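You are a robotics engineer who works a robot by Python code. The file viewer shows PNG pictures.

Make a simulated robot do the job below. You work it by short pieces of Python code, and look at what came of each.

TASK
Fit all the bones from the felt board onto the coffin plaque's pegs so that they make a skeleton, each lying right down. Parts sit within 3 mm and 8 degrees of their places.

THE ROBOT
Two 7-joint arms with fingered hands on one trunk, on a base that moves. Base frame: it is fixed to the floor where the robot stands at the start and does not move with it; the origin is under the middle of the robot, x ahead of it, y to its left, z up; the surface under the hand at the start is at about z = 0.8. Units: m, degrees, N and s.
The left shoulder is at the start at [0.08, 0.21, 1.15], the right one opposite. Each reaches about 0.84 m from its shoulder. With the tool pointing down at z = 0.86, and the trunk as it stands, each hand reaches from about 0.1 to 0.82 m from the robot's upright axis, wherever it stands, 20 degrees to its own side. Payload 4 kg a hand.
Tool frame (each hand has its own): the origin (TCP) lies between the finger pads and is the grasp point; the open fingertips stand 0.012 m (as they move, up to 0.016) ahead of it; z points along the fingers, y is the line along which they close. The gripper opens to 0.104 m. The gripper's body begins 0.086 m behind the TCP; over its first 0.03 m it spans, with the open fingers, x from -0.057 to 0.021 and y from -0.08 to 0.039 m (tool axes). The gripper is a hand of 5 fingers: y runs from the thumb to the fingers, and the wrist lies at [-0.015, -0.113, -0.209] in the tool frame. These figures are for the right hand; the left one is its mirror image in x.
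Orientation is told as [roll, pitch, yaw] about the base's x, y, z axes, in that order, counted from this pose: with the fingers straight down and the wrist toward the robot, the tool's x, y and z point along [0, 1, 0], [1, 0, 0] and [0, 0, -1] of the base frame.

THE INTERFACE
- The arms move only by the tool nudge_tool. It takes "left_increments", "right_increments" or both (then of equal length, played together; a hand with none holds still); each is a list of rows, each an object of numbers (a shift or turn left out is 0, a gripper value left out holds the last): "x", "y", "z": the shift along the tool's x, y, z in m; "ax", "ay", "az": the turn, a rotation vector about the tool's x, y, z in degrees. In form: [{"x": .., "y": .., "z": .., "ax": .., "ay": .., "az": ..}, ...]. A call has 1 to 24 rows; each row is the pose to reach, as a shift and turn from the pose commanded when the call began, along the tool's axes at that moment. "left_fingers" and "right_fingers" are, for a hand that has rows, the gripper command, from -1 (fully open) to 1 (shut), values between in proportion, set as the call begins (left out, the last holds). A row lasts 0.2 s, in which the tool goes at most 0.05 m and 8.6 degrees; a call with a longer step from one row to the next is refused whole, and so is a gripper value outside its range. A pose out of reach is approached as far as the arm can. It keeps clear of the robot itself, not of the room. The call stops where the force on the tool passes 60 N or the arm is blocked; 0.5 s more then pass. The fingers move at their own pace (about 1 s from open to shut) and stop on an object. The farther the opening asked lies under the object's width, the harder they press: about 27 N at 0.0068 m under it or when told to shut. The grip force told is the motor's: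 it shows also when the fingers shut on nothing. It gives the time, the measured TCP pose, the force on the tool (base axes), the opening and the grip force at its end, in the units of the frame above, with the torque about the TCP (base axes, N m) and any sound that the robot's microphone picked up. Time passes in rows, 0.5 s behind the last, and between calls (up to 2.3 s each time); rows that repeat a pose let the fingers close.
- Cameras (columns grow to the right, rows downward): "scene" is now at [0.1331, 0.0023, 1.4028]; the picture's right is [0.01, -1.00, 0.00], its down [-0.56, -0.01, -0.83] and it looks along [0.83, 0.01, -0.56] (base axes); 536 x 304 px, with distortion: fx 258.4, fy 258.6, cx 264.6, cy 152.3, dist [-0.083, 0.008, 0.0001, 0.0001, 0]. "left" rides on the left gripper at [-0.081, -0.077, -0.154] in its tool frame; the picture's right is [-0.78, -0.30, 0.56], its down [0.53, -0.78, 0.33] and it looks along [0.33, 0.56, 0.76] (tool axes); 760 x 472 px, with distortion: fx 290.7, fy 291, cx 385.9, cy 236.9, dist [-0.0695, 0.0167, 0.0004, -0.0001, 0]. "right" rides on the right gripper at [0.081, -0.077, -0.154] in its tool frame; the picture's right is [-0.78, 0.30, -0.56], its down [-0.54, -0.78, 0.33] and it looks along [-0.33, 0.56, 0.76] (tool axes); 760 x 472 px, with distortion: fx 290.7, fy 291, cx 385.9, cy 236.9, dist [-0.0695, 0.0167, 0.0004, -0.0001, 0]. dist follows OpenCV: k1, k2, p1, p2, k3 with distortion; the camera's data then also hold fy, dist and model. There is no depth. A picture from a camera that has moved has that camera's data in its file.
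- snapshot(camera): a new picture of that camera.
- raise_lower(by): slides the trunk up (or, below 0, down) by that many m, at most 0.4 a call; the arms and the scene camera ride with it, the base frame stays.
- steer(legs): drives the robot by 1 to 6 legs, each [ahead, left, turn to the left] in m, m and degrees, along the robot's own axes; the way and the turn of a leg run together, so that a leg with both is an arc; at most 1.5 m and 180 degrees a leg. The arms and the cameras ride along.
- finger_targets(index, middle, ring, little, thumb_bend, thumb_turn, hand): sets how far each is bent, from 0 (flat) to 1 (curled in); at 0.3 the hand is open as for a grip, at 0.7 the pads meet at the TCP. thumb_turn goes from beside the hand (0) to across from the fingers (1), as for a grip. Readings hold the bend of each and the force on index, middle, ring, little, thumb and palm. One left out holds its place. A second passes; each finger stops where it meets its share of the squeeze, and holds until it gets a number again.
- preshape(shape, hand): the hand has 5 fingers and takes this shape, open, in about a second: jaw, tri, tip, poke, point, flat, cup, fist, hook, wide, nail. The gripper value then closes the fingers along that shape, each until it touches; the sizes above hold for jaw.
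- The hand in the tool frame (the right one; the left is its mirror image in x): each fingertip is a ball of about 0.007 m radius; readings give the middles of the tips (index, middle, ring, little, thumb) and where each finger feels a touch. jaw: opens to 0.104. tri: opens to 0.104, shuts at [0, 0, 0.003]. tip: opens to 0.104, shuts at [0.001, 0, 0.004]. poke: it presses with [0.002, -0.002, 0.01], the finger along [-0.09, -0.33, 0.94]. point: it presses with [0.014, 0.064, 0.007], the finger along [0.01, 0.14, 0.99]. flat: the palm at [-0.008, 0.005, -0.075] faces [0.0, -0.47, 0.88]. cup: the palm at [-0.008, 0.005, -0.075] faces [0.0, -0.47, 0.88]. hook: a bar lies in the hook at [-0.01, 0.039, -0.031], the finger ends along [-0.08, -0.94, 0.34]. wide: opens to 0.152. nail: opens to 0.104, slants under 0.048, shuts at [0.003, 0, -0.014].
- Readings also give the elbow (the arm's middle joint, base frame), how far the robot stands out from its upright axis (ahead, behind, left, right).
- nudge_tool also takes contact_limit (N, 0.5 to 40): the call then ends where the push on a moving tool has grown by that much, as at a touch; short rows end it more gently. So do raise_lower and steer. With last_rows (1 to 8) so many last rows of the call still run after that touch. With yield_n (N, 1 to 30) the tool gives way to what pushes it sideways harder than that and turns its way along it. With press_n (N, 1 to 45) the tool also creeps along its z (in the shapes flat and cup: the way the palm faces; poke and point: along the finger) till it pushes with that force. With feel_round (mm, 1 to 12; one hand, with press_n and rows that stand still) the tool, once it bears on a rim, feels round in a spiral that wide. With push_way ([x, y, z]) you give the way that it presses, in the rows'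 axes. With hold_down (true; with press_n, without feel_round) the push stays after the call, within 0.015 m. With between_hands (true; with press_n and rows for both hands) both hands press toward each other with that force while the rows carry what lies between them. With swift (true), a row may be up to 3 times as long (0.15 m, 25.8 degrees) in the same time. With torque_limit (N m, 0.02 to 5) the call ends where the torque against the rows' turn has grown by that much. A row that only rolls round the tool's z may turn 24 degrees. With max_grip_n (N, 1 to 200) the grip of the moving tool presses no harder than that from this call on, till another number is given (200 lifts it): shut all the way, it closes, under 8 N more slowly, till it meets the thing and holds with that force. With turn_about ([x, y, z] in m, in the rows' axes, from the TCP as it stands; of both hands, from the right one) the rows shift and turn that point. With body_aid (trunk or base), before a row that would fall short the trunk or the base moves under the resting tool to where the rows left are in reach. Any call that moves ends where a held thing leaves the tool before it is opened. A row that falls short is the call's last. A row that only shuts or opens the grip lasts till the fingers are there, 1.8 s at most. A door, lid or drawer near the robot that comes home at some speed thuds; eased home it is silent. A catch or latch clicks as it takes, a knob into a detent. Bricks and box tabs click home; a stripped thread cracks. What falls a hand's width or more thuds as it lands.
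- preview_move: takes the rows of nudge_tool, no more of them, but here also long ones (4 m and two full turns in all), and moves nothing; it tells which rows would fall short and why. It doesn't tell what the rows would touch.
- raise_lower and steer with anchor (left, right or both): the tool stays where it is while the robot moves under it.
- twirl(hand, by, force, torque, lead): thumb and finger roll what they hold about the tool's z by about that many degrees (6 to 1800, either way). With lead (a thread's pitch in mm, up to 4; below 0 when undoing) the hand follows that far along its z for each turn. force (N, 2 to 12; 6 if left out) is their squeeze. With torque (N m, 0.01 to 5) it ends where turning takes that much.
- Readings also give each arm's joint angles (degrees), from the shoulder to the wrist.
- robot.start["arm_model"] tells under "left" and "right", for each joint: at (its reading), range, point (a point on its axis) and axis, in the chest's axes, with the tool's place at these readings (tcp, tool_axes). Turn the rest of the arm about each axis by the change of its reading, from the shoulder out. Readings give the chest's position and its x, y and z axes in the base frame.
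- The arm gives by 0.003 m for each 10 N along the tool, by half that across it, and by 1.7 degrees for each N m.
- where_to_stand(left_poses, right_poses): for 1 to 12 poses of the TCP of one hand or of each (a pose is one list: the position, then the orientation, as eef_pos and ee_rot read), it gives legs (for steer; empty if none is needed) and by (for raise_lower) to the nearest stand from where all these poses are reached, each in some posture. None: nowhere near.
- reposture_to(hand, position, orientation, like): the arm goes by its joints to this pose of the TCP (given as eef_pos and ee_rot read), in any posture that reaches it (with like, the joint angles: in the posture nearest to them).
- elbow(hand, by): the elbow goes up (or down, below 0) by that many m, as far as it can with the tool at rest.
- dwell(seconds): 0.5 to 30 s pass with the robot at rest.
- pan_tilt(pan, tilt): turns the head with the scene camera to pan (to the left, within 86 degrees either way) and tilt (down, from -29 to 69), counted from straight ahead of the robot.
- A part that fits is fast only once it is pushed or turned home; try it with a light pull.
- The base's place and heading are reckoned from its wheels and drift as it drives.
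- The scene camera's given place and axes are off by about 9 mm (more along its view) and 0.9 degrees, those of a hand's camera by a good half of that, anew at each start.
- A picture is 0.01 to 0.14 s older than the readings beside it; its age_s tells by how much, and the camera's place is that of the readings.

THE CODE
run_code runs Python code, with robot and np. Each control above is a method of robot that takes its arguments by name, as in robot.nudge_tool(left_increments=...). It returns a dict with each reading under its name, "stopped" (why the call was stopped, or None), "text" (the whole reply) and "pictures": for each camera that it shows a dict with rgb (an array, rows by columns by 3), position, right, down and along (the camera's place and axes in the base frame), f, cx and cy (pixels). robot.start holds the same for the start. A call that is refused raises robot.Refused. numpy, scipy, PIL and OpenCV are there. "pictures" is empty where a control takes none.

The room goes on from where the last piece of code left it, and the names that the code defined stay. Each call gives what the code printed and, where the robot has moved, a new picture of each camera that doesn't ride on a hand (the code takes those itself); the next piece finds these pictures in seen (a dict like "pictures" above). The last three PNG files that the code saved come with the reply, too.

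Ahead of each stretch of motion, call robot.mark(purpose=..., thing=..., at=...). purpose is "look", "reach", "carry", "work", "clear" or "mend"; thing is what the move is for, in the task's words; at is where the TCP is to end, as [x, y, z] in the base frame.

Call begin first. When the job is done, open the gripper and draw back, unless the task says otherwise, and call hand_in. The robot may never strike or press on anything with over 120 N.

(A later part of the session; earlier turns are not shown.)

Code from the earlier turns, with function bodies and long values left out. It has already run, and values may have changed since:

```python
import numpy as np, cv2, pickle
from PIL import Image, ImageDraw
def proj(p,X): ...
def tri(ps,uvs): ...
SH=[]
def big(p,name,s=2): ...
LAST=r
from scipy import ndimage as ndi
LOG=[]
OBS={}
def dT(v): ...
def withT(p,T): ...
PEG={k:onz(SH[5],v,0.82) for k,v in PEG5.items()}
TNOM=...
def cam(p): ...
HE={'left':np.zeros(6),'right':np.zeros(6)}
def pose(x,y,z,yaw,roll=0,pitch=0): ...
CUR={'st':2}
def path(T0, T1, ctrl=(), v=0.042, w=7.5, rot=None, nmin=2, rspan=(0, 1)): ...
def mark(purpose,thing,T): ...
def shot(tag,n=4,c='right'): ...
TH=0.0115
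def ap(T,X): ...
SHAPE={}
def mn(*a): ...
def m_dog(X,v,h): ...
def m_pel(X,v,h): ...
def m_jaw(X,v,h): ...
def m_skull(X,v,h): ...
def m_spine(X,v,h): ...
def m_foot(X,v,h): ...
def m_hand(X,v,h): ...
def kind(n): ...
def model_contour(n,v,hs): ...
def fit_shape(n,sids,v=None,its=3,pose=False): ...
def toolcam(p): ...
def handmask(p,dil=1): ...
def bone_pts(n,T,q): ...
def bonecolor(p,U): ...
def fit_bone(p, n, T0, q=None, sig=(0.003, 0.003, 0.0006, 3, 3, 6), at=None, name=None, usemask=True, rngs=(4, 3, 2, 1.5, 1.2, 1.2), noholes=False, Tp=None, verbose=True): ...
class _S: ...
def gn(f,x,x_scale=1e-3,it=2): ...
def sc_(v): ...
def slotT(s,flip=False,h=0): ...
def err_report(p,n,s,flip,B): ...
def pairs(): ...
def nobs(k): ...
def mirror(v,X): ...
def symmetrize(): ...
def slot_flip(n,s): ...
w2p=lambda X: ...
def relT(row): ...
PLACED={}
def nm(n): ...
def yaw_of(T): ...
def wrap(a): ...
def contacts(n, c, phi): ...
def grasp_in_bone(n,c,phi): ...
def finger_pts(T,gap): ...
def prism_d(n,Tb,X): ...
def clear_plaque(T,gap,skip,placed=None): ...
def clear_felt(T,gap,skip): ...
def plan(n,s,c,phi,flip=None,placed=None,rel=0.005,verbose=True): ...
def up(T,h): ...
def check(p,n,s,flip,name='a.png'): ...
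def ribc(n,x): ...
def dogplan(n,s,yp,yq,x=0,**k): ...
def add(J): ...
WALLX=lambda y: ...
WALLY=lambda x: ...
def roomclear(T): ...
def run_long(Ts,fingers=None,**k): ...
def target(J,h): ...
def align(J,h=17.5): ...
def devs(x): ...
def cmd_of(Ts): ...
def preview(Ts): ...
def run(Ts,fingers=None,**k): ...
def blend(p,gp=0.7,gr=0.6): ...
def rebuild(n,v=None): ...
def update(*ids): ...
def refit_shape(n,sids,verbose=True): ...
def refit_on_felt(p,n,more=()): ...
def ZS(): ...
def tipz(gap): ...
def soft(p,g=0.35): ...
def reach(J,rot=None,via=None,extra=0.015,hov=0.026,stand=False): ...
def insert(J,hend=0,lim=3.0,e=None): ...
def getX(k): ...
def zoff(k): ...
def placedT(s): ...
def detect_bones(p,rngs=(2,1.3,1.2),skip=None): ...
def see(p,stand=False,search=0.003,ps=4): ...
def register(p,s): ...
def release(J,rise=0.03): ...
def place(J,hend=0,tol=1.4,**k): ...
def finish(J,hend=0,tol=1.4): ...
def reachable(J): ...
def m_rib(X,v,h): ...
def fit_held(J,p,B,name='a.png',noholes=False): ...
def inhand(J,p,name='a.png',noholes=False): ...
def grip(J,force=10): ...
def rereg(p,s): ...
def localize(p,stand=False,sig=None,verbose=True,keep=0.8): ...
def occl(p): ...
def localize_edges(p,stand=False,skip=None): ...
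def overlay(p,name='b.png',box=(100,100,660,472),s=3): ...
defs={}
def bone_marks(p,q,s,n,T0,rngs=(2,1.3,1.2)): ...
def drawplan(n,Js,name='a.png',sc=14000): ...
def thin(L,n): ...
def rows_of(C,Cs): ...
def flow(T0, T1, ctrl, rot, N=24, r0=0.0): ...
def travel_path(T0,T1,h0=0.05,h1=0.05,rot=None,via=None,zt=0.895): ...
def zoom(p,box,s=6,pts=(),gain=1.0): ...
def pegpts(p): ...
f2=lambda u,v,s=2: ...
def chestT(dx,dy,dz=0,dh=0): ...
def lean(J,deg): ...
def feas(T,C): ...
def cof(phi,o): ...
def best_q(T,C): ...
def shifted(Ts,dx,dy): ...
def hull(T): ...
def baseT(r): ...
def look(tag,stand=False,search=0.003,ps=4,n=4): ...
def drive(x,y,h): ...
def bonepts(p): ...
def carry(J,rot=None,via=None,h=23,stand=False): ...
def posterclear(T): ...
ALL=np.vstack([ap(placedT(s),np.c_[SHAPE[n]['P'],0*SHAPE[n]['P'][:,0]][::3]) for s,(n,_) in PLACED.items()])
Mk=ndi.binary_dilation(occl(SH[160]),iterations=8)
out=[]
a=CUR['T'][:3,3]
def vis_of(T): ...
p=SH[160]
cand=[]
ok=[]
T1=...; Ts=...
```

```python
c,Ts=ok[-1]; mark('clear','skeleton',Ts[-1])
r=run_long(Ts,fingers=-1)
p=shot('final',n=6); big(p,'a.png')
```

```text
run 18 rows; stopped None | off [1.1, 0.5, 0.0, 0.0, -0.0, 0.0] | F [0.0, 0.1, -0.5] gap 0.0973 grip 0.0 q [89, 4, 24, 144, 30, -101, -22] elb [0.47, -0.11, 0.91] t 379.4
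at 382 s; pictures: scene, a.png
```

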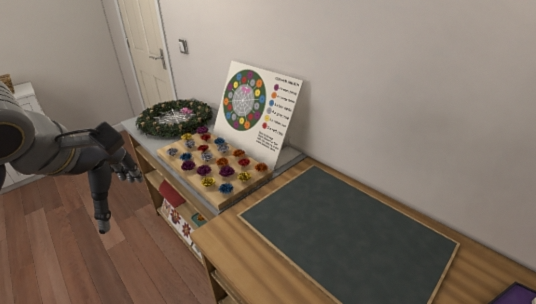

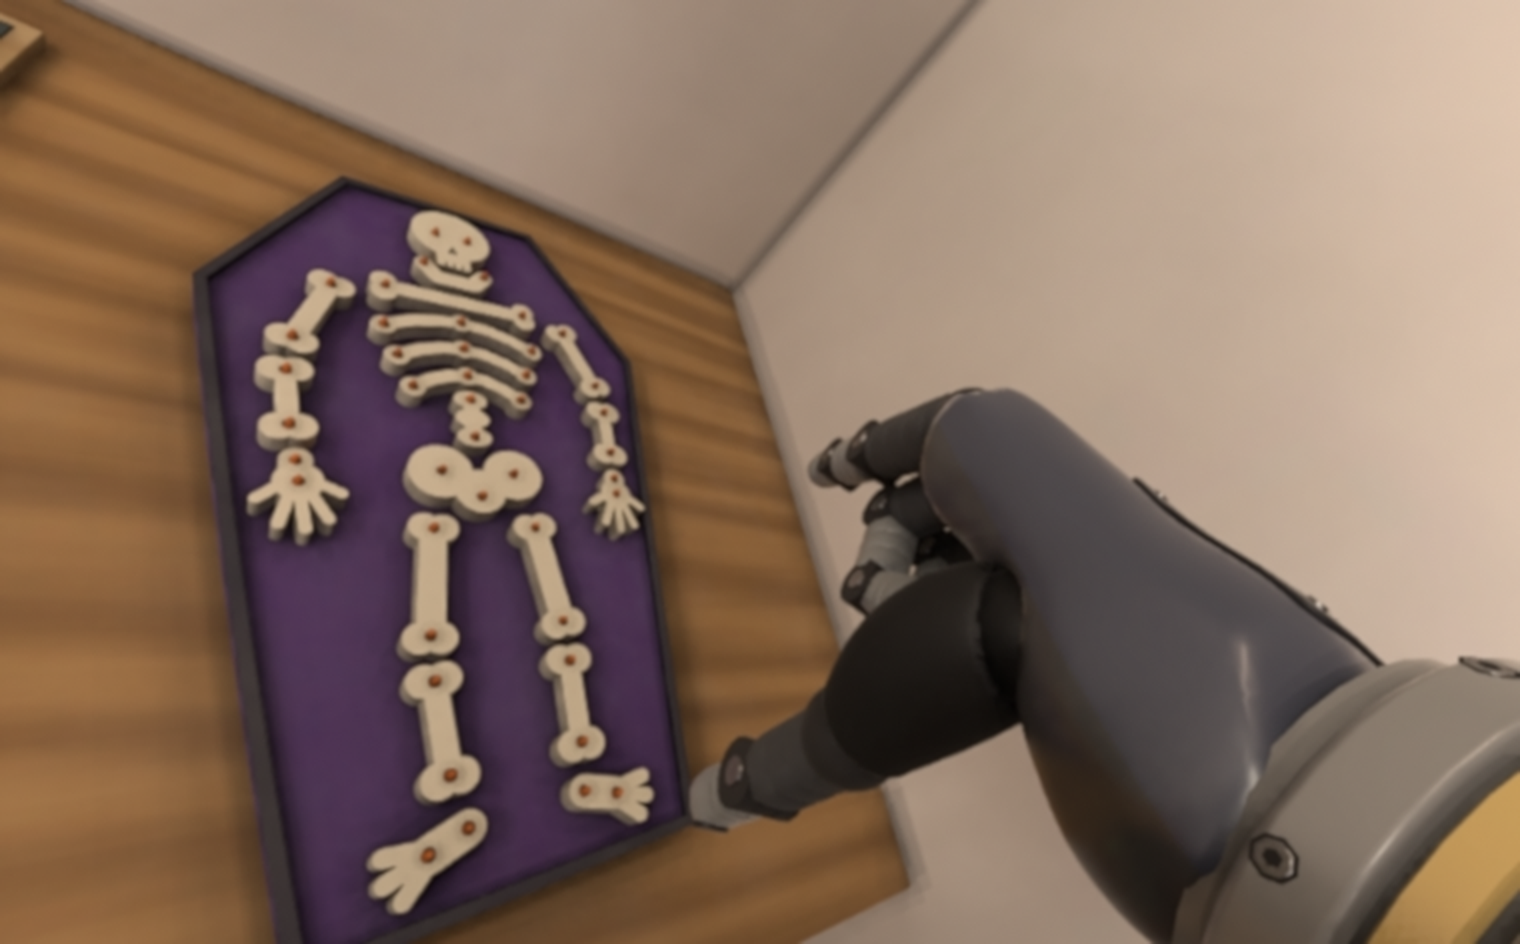

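```python
OBS[p['id']]={}
src=defs['detect_bones'][1].replace('>0.33','>0.6'); exec(src,globals()); exec(defs['localize_edges'][1].replace('[0.02,0.02,0.03]','STSIG').replace('>0.33','>0.6'),globals())
detect_bones(p,(4,3,2,1.3)); localize(p); localize_edges(p); detect_bones(p)
for i in (139,): detect_bones(SH[i])
Image.fromarray(zoom(p,(90,80,360,470),4,bonepts(p),1.3)).save('a.png')
print(len(PLACED),len(set(n for n,_ in PLACED.values())),'pegs',len(PEG))
for s,(n,Tb) in PLACED.items():
    H=[];nv=[]
    for i in range(len(SHAPE[n]['holes'])):
        ids=[j for j in OBS if ('b',s,i) in OBS[j]]
        if len(ids)<2: H.append(None); continue
        qs_=[cam(SH[j]) for j in ids]; X,_=tri(qs_,[OBS[j][('b',s,i)] for j in ids])
        D=np.array([(X-q_['position'])/np.linalg.norm(X-q_['position']) for q_ in qs_]); nv.append((len(ids),int(np.degrees(np.arccos((D@D.T).min().clip(-1,1))))))
        H.append(X)
    G=np.array([v for k,v in PEG.items() if k[0]==s]); Hh=np.array([h for h in H if h is not None])
    near=np.array([G[np.argmin(np.linalg.norm(G[:,:2]-h[:2],axis=1))] for h in Hh])
    ang=lambda A:np.degrees(np.arctan2(*(A[-1]-A[0])[1::-1]))
    print(f'{s:7s}{n:7s} holes {len(Hh)}/{len(H)} off',np.round(np.linalg.norm((Hh-near)[:,:2],axis=1)*1000,1),'height',np.round((Hh[:,2]-ZS()-TH)*1000,1),'turn',round(wrap(ang(Hh)-ang(near)),1) if len(Hh)>1 else None,nv)
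```

```text
loc 161 44 of 44 rms 0.14 d [-0.08, -0.51, -0.36, 0.05, -0.02, -0.05] T [0.6798, -0.2986, 1.0005, 0.01, -15.01, -25.04]
   edges 2408 of 2439 rms 0.17 pegs 0 change [0.04, -0.0, -0.06] sd [0.14, 0.1, 0.16]
20 20 pegs 44
shinR  shinA   holes 2/2 off [0.6 0.6] height [0.3 0.4] turn 0.1 [(11, 63), (8, 59)]
femR   femA    holes 2/2 off [0.5 0.5] height [0.2 0.2] turn 0.0 [(19, 93), (12, 66)]
pelvis pelvis  holes 3/3 off [0.4 0.4 0.5] height [0.2 0.2 0.2] turn 0.0 [(16, 75), (17, 79), (17, 79)]
rib2   rib2    holes 3/3 off [0.5 0.4 0.4] height [-0.1 -0.  -0.1] turn 0.1 [(20, 64), (34, 80), (31, 63)]
rib3   rib3    holes 3/3 off [0.3 0.3 0.3] height [0.2 0.1 0.1] turn 0.1 [(30, 62), (37, 73), (37, 64)]
collar collar  holes 2/2 off [0.3 0.3] height [-0.1 -0.1] turn -0.1 [(24, 82), (27, 75)]
rib1   rib1    holes 3/3 off [0.3 0.1 0.3] height [-0.  0. -0.] turn 0.2 [(18, 62), (30, 60), (30, 59)]
jaw    jaw     holes 2/2 off [0.4 0.2] height [-0. -0.] turn -0.2 [(21, 71), (18, 74)]
skull  skull   holes 2/2 off [0.3 0.4] height [-0. -0.] turn -0.1 [(14, 64), (18, 63)]
humR   humA    holes 2/2 off [0.5 0.4] height [0.1 0. ] turn 0.1 [(26, 52), (25, 56)]
foreR  foreA   holes 2/2 off [0.2 0.2] height [-0.1 -0.1] turn 0.0 [(24, 58), (24, 62)]
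handR  handA   holes 2/2 off [0.4 0.5] height [0.2 0.2] turn -0.1 [(16, 76), (16, 78)]
footL  footA   holes 2/2 off [0.3 0.4] height [0.9 0.8] turn 0.5 [(7, 67), (8, 75)]
footR  footB   holes 2/2 off [0.8 0.7] height [1.  1.1] turn -0.9 [(4, 57), (3, 53)]
shinL  shinB   holes 2/2 off [0.3 0.3] height [1.  0.9] turn 0.1 [(7, 68), (7, 62)]
spine  spine   holes 2/2 off [0.3 0.3] height [0.4 0.5] turn -0.4 [(14, 66), (11, 59)]
femL   femB    holes 2/2 off [0.4 0.2] height [0.9 1.2] turn -0.1 [(6, 74), (5, 70)]
foreL  foreB   holes 1/2 off [0.5] height [0.] turn None [(2, 53)]
humL   humB    holes 1/2 off [0.4] height [-0.1] turn None [(2, 56)]
handL  handB   holes 2/2 off [0.3 0.5] height [0.1 0.2] turn 0.5 [(2, 27), (2, 28)]
at 382 s; pictures: a.png
```

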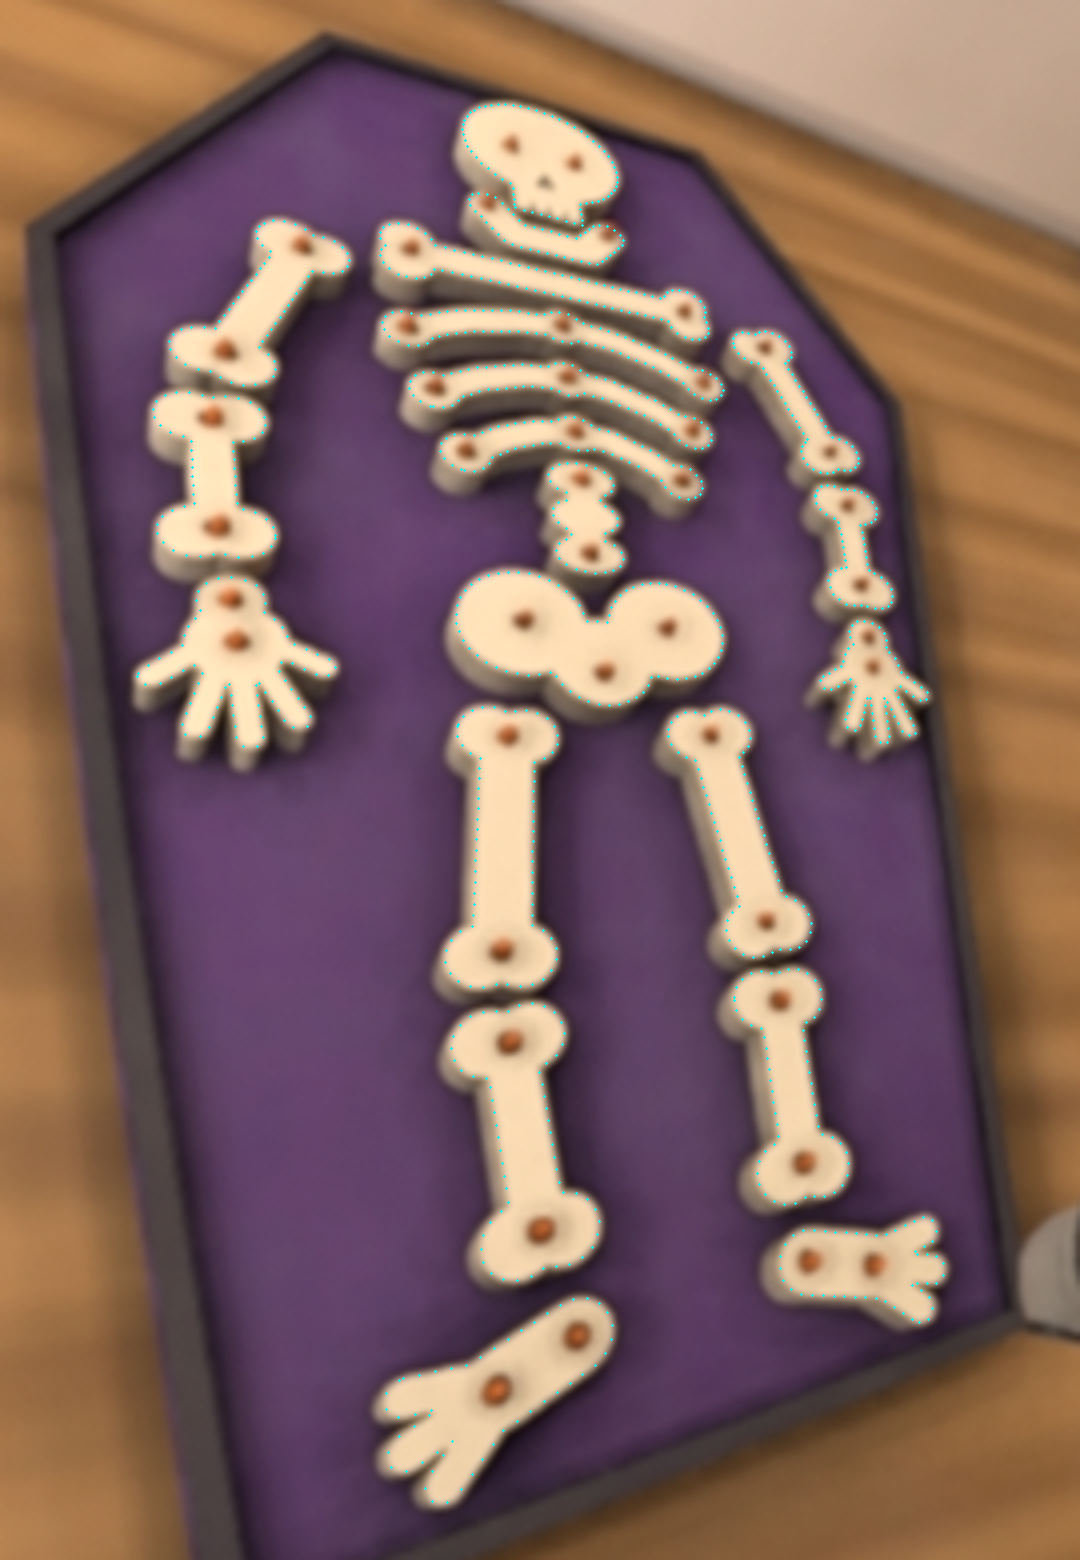

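```python
for s,(n,Tb) in PLACED.items():
    H=[];nv=[]
    for i in range(len(SHAPE[n]['holes'])):
        ids=[j for j in OBS if ('b',s,i) in OBS[j] and j!=139]
        if len(ids)<2: continue
        H.append(tri([cam(SH[j]) for j in ids],[OBS[j][('b',s,i)] for j in ids])[0]); nv.append(len(ids))
    G=np.array([v for k,v in PEG.items() if k[0]==s]); Hh=np.array(H); near=np.array([G[np.argmin(np.linalg.norm(G[:,:2]-h[:2],axis=1))] for h in Hh])
    # turn against the pegs, from the flat fit of the outline
    A=ap(placedT(s),np.c_[SHAPE[n]['holes'],0*SHAPE[n]['holes'][:,0]]); B=np.array([G[np.argmin(np.linalg.norm(G[:,:2]-h[:2],axis=1))] for h in A])
    print(f'{s:7s} off',np.round(np.linalg.norm((Hh-near)[:,:2],axis=1)*1000,1),'height',np.round((Hh[:,2]-ZS()-TH)*1000,1),'turn',round(wrap(ang(A)-ang(B)),1),nv)
print(LAST['right_finger_gap'],LAST['right_eef_pos'],LAST['right_ft_force'],LAST['left_ft_force'])
print([ (l[2]['clock'],l[2]['stopped']) for l in LOG if l[2].get('stopped')])
print('max force',max(np.linalg.norm(l[2]['right_ft_force']) for l in LOG if 'right_ft_force' in l[2]), {k for l in LOG for k in l[2] if 'sound' in k or 'heard' in k})
```

```text
shinR   off [0.5 0.5] height [-0.  -0.1] turn 0.0 [10, 7]
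femR    off [0.5 0.6] height [-0.  -0.1] turn 0.6 [18, 11]
pelvis  off [0.3 0.3 0.4] height [-0.  -0.1 -0.1] turn 0.0 [15, 16, 16]
rib2    off [0.5 0.4 0.4] height [-0.1 -0.  -0.1] turn 0.0 [20, 34, 31]
rib3    off [0.3 0.3 0.4] height [-0.1 -0.1 -0. ] turn -0.0 [29, 36, 36]
collar  off [0.3 0.3] height [-0.1 -0.1] turn -0.1 [24, 27]
rib1    off [0.3 0.1 0.3] height [-0.  0. -0.] turn 0.2 [18, 30, 30]
jaw     off [0.4 0.2] height [-0. -0.] turn -0.2 [21, 18]
skull   off [0.3 0.4] height [-0. -0.] turn -0.1 [14, 18]
humR    off [0.5 0.4] height [0.1 0. ] turn -0.0 [26, 25]
foreR   off [0.2 0.2] height [-0.1 -0.1] turn 0.1 [24, 24]
handR   off [0.5 0.5] height [0. 0.] turn 0.0 [15, 15]
footL   off [0.3 0.4] height [-0.1  0. ] turn 0.4 [6, 7]
footR   off [0.6 0.3] height [ 0.5 -0.2] turn -1.0 [3, 2]
shinL   off [0.3 0.3] height [ 0.  -0.1] turn 0.0 [6, 6]
spine   off [0.4 0.4] height [0.1 0. ] turn -0.3 [13, 10]
femL    off [0.2 0.3] height [-0.1  0.2] turn -0.1 [5, 4]
foreL   off [0.5] height [0.] turn 0.1 [2]
humL    off [0.4] height [-0.1] turn -0.1 [2]
handL   off [0.3 0.5] height [0.1 0.2] turn 0.5 [2, 2]
0.0973 [0.6794, -0.2993, 1.0001] [0.0, 0.1, -0.5] [0.4, 0.2, 0.9]
[(19.0, "stopped in row 17 (right hand): the force on the tool changed by as much as was asked; the commanded pose now lies on the row's line, as far along as the tool got"), (127.3, "stopped in row 5 (right hand): the force on the tool changed by as much as was asked; the commanded pose now lies on the row's line, as far along as the tool got"), (237.7, "stopped in row 5 (right hand): the force on the tool changed by as much as was asked; the commanded pose now lies on the row's line, as far along as the tool got")]
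max force 3.120897306865447 set()
at 382 s; pictures: none, as the robot has not moved
```

```python
for l in LOG:
    r=l[2]
    if 8<r['clock']<32: print(r['clock'],l[0],{k:(len(v) if isinstance(v,list) else v) for k,v in l[1].items()},r['stopped'],r['right_eef_pos'],r['right_ft_force'],r['right_finger_gap'],r['right_finger forces'])
print([(s_['id'],s_.get('tag'),s_['r']['clock']) for s_ in SH[8:16] if 'r' in s_])
```

```text
13.5 call {'right_increments': 9, 'right_fingers': 0.46153846153846145} None [0.8751, 0.1756, 0.9509] [0.7, 0.0, 0.2] 0.0267 [0.0, 0.0, 0.1, 0.1, 0.0, 0.0]
15.0 call {'right_increments': 5} None [0.8943, 0.1553, 0.8491] [0.4, 0.5, -0.1] 0.0267 [0.0, 0.1, 0.0, 0.0, 0.1, 0.0]
19.0 call {'right_increments': 17, 'contact_limit': 2.0} stopped in row 17 (right hand): the force on the tool changed by as much as was asked; the commanded pose now lies on the row's line, as far along as the tool got [0.8965, 0.1557, 0.8214] [-0.6, -0.3, 2.0] 0.027 [0.8, 0.0, 0.0, 0.0, 0.7, 0.0]
20.4 call {'right_increments': 5, 'max_grip_n': 10, 'right_fingers': 1.0} None [0.8937, 0.1561, 0.8216] [-0.3, -0.4, 0.3] 0.0077 [9.2, 0.0, 0.0, 0.0, 9.2, 0.1]
23.9 call {'right_increments': 15} None [0.7158, -0.2739, 0.9139] [-0.2, -0.5, 0.3] 0.0066 [9.1, 0.0, 0.0, 0.1, 9.0, 0.0]
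25.1 call {'right_increments': 5} None [0.6973, -0.3003, 0.8521] [0.6, -0.7, -0.3] 0.0066 [9.1, 0.0, 0.0, 0.1, 9.1, 0.0]
25.9 call {'right_increments': 2} None [0.6955, -0.3007, 0.8463] [0.2, -0.1, -0.2] 0.0066 [9.0, 0.0, 0.0, 0.1, 9.1, 0.1]
28.5 call {'right_increments': 12, 'contact_limit': 3.0} None [0.696, -0.2986, 0.8317] [0.5, -0.5, 0.4] 0.0061 [9.5, 0.1, 0.1, 0.1, 9.3, 0.0]
30.7 call {'right_increments': 5, 'right_fingers': 0.6269230769230769} None [0.6963, -0.2994, 0.8613] [0.4, -0.2, 0.2] 0.0178 [0.0, 0.0, 0.0, 0.1, 0.0, 0.0]
[(8, 'stand1', 4.7), (9, 'tip open', 6.9), (10, 'way in shinA', 13.5), (11, 'over shinA', 15.0), (12, 'touch felt', 19.0), (13, 'gripped', 20.4), (14, 'way to shinR', 23.9), (15, 'hover shinR', 25.1)]
at 382 s; pictures: none, as the robot has not moved
```

Request:
hand_in()

```text
Handed in.
```

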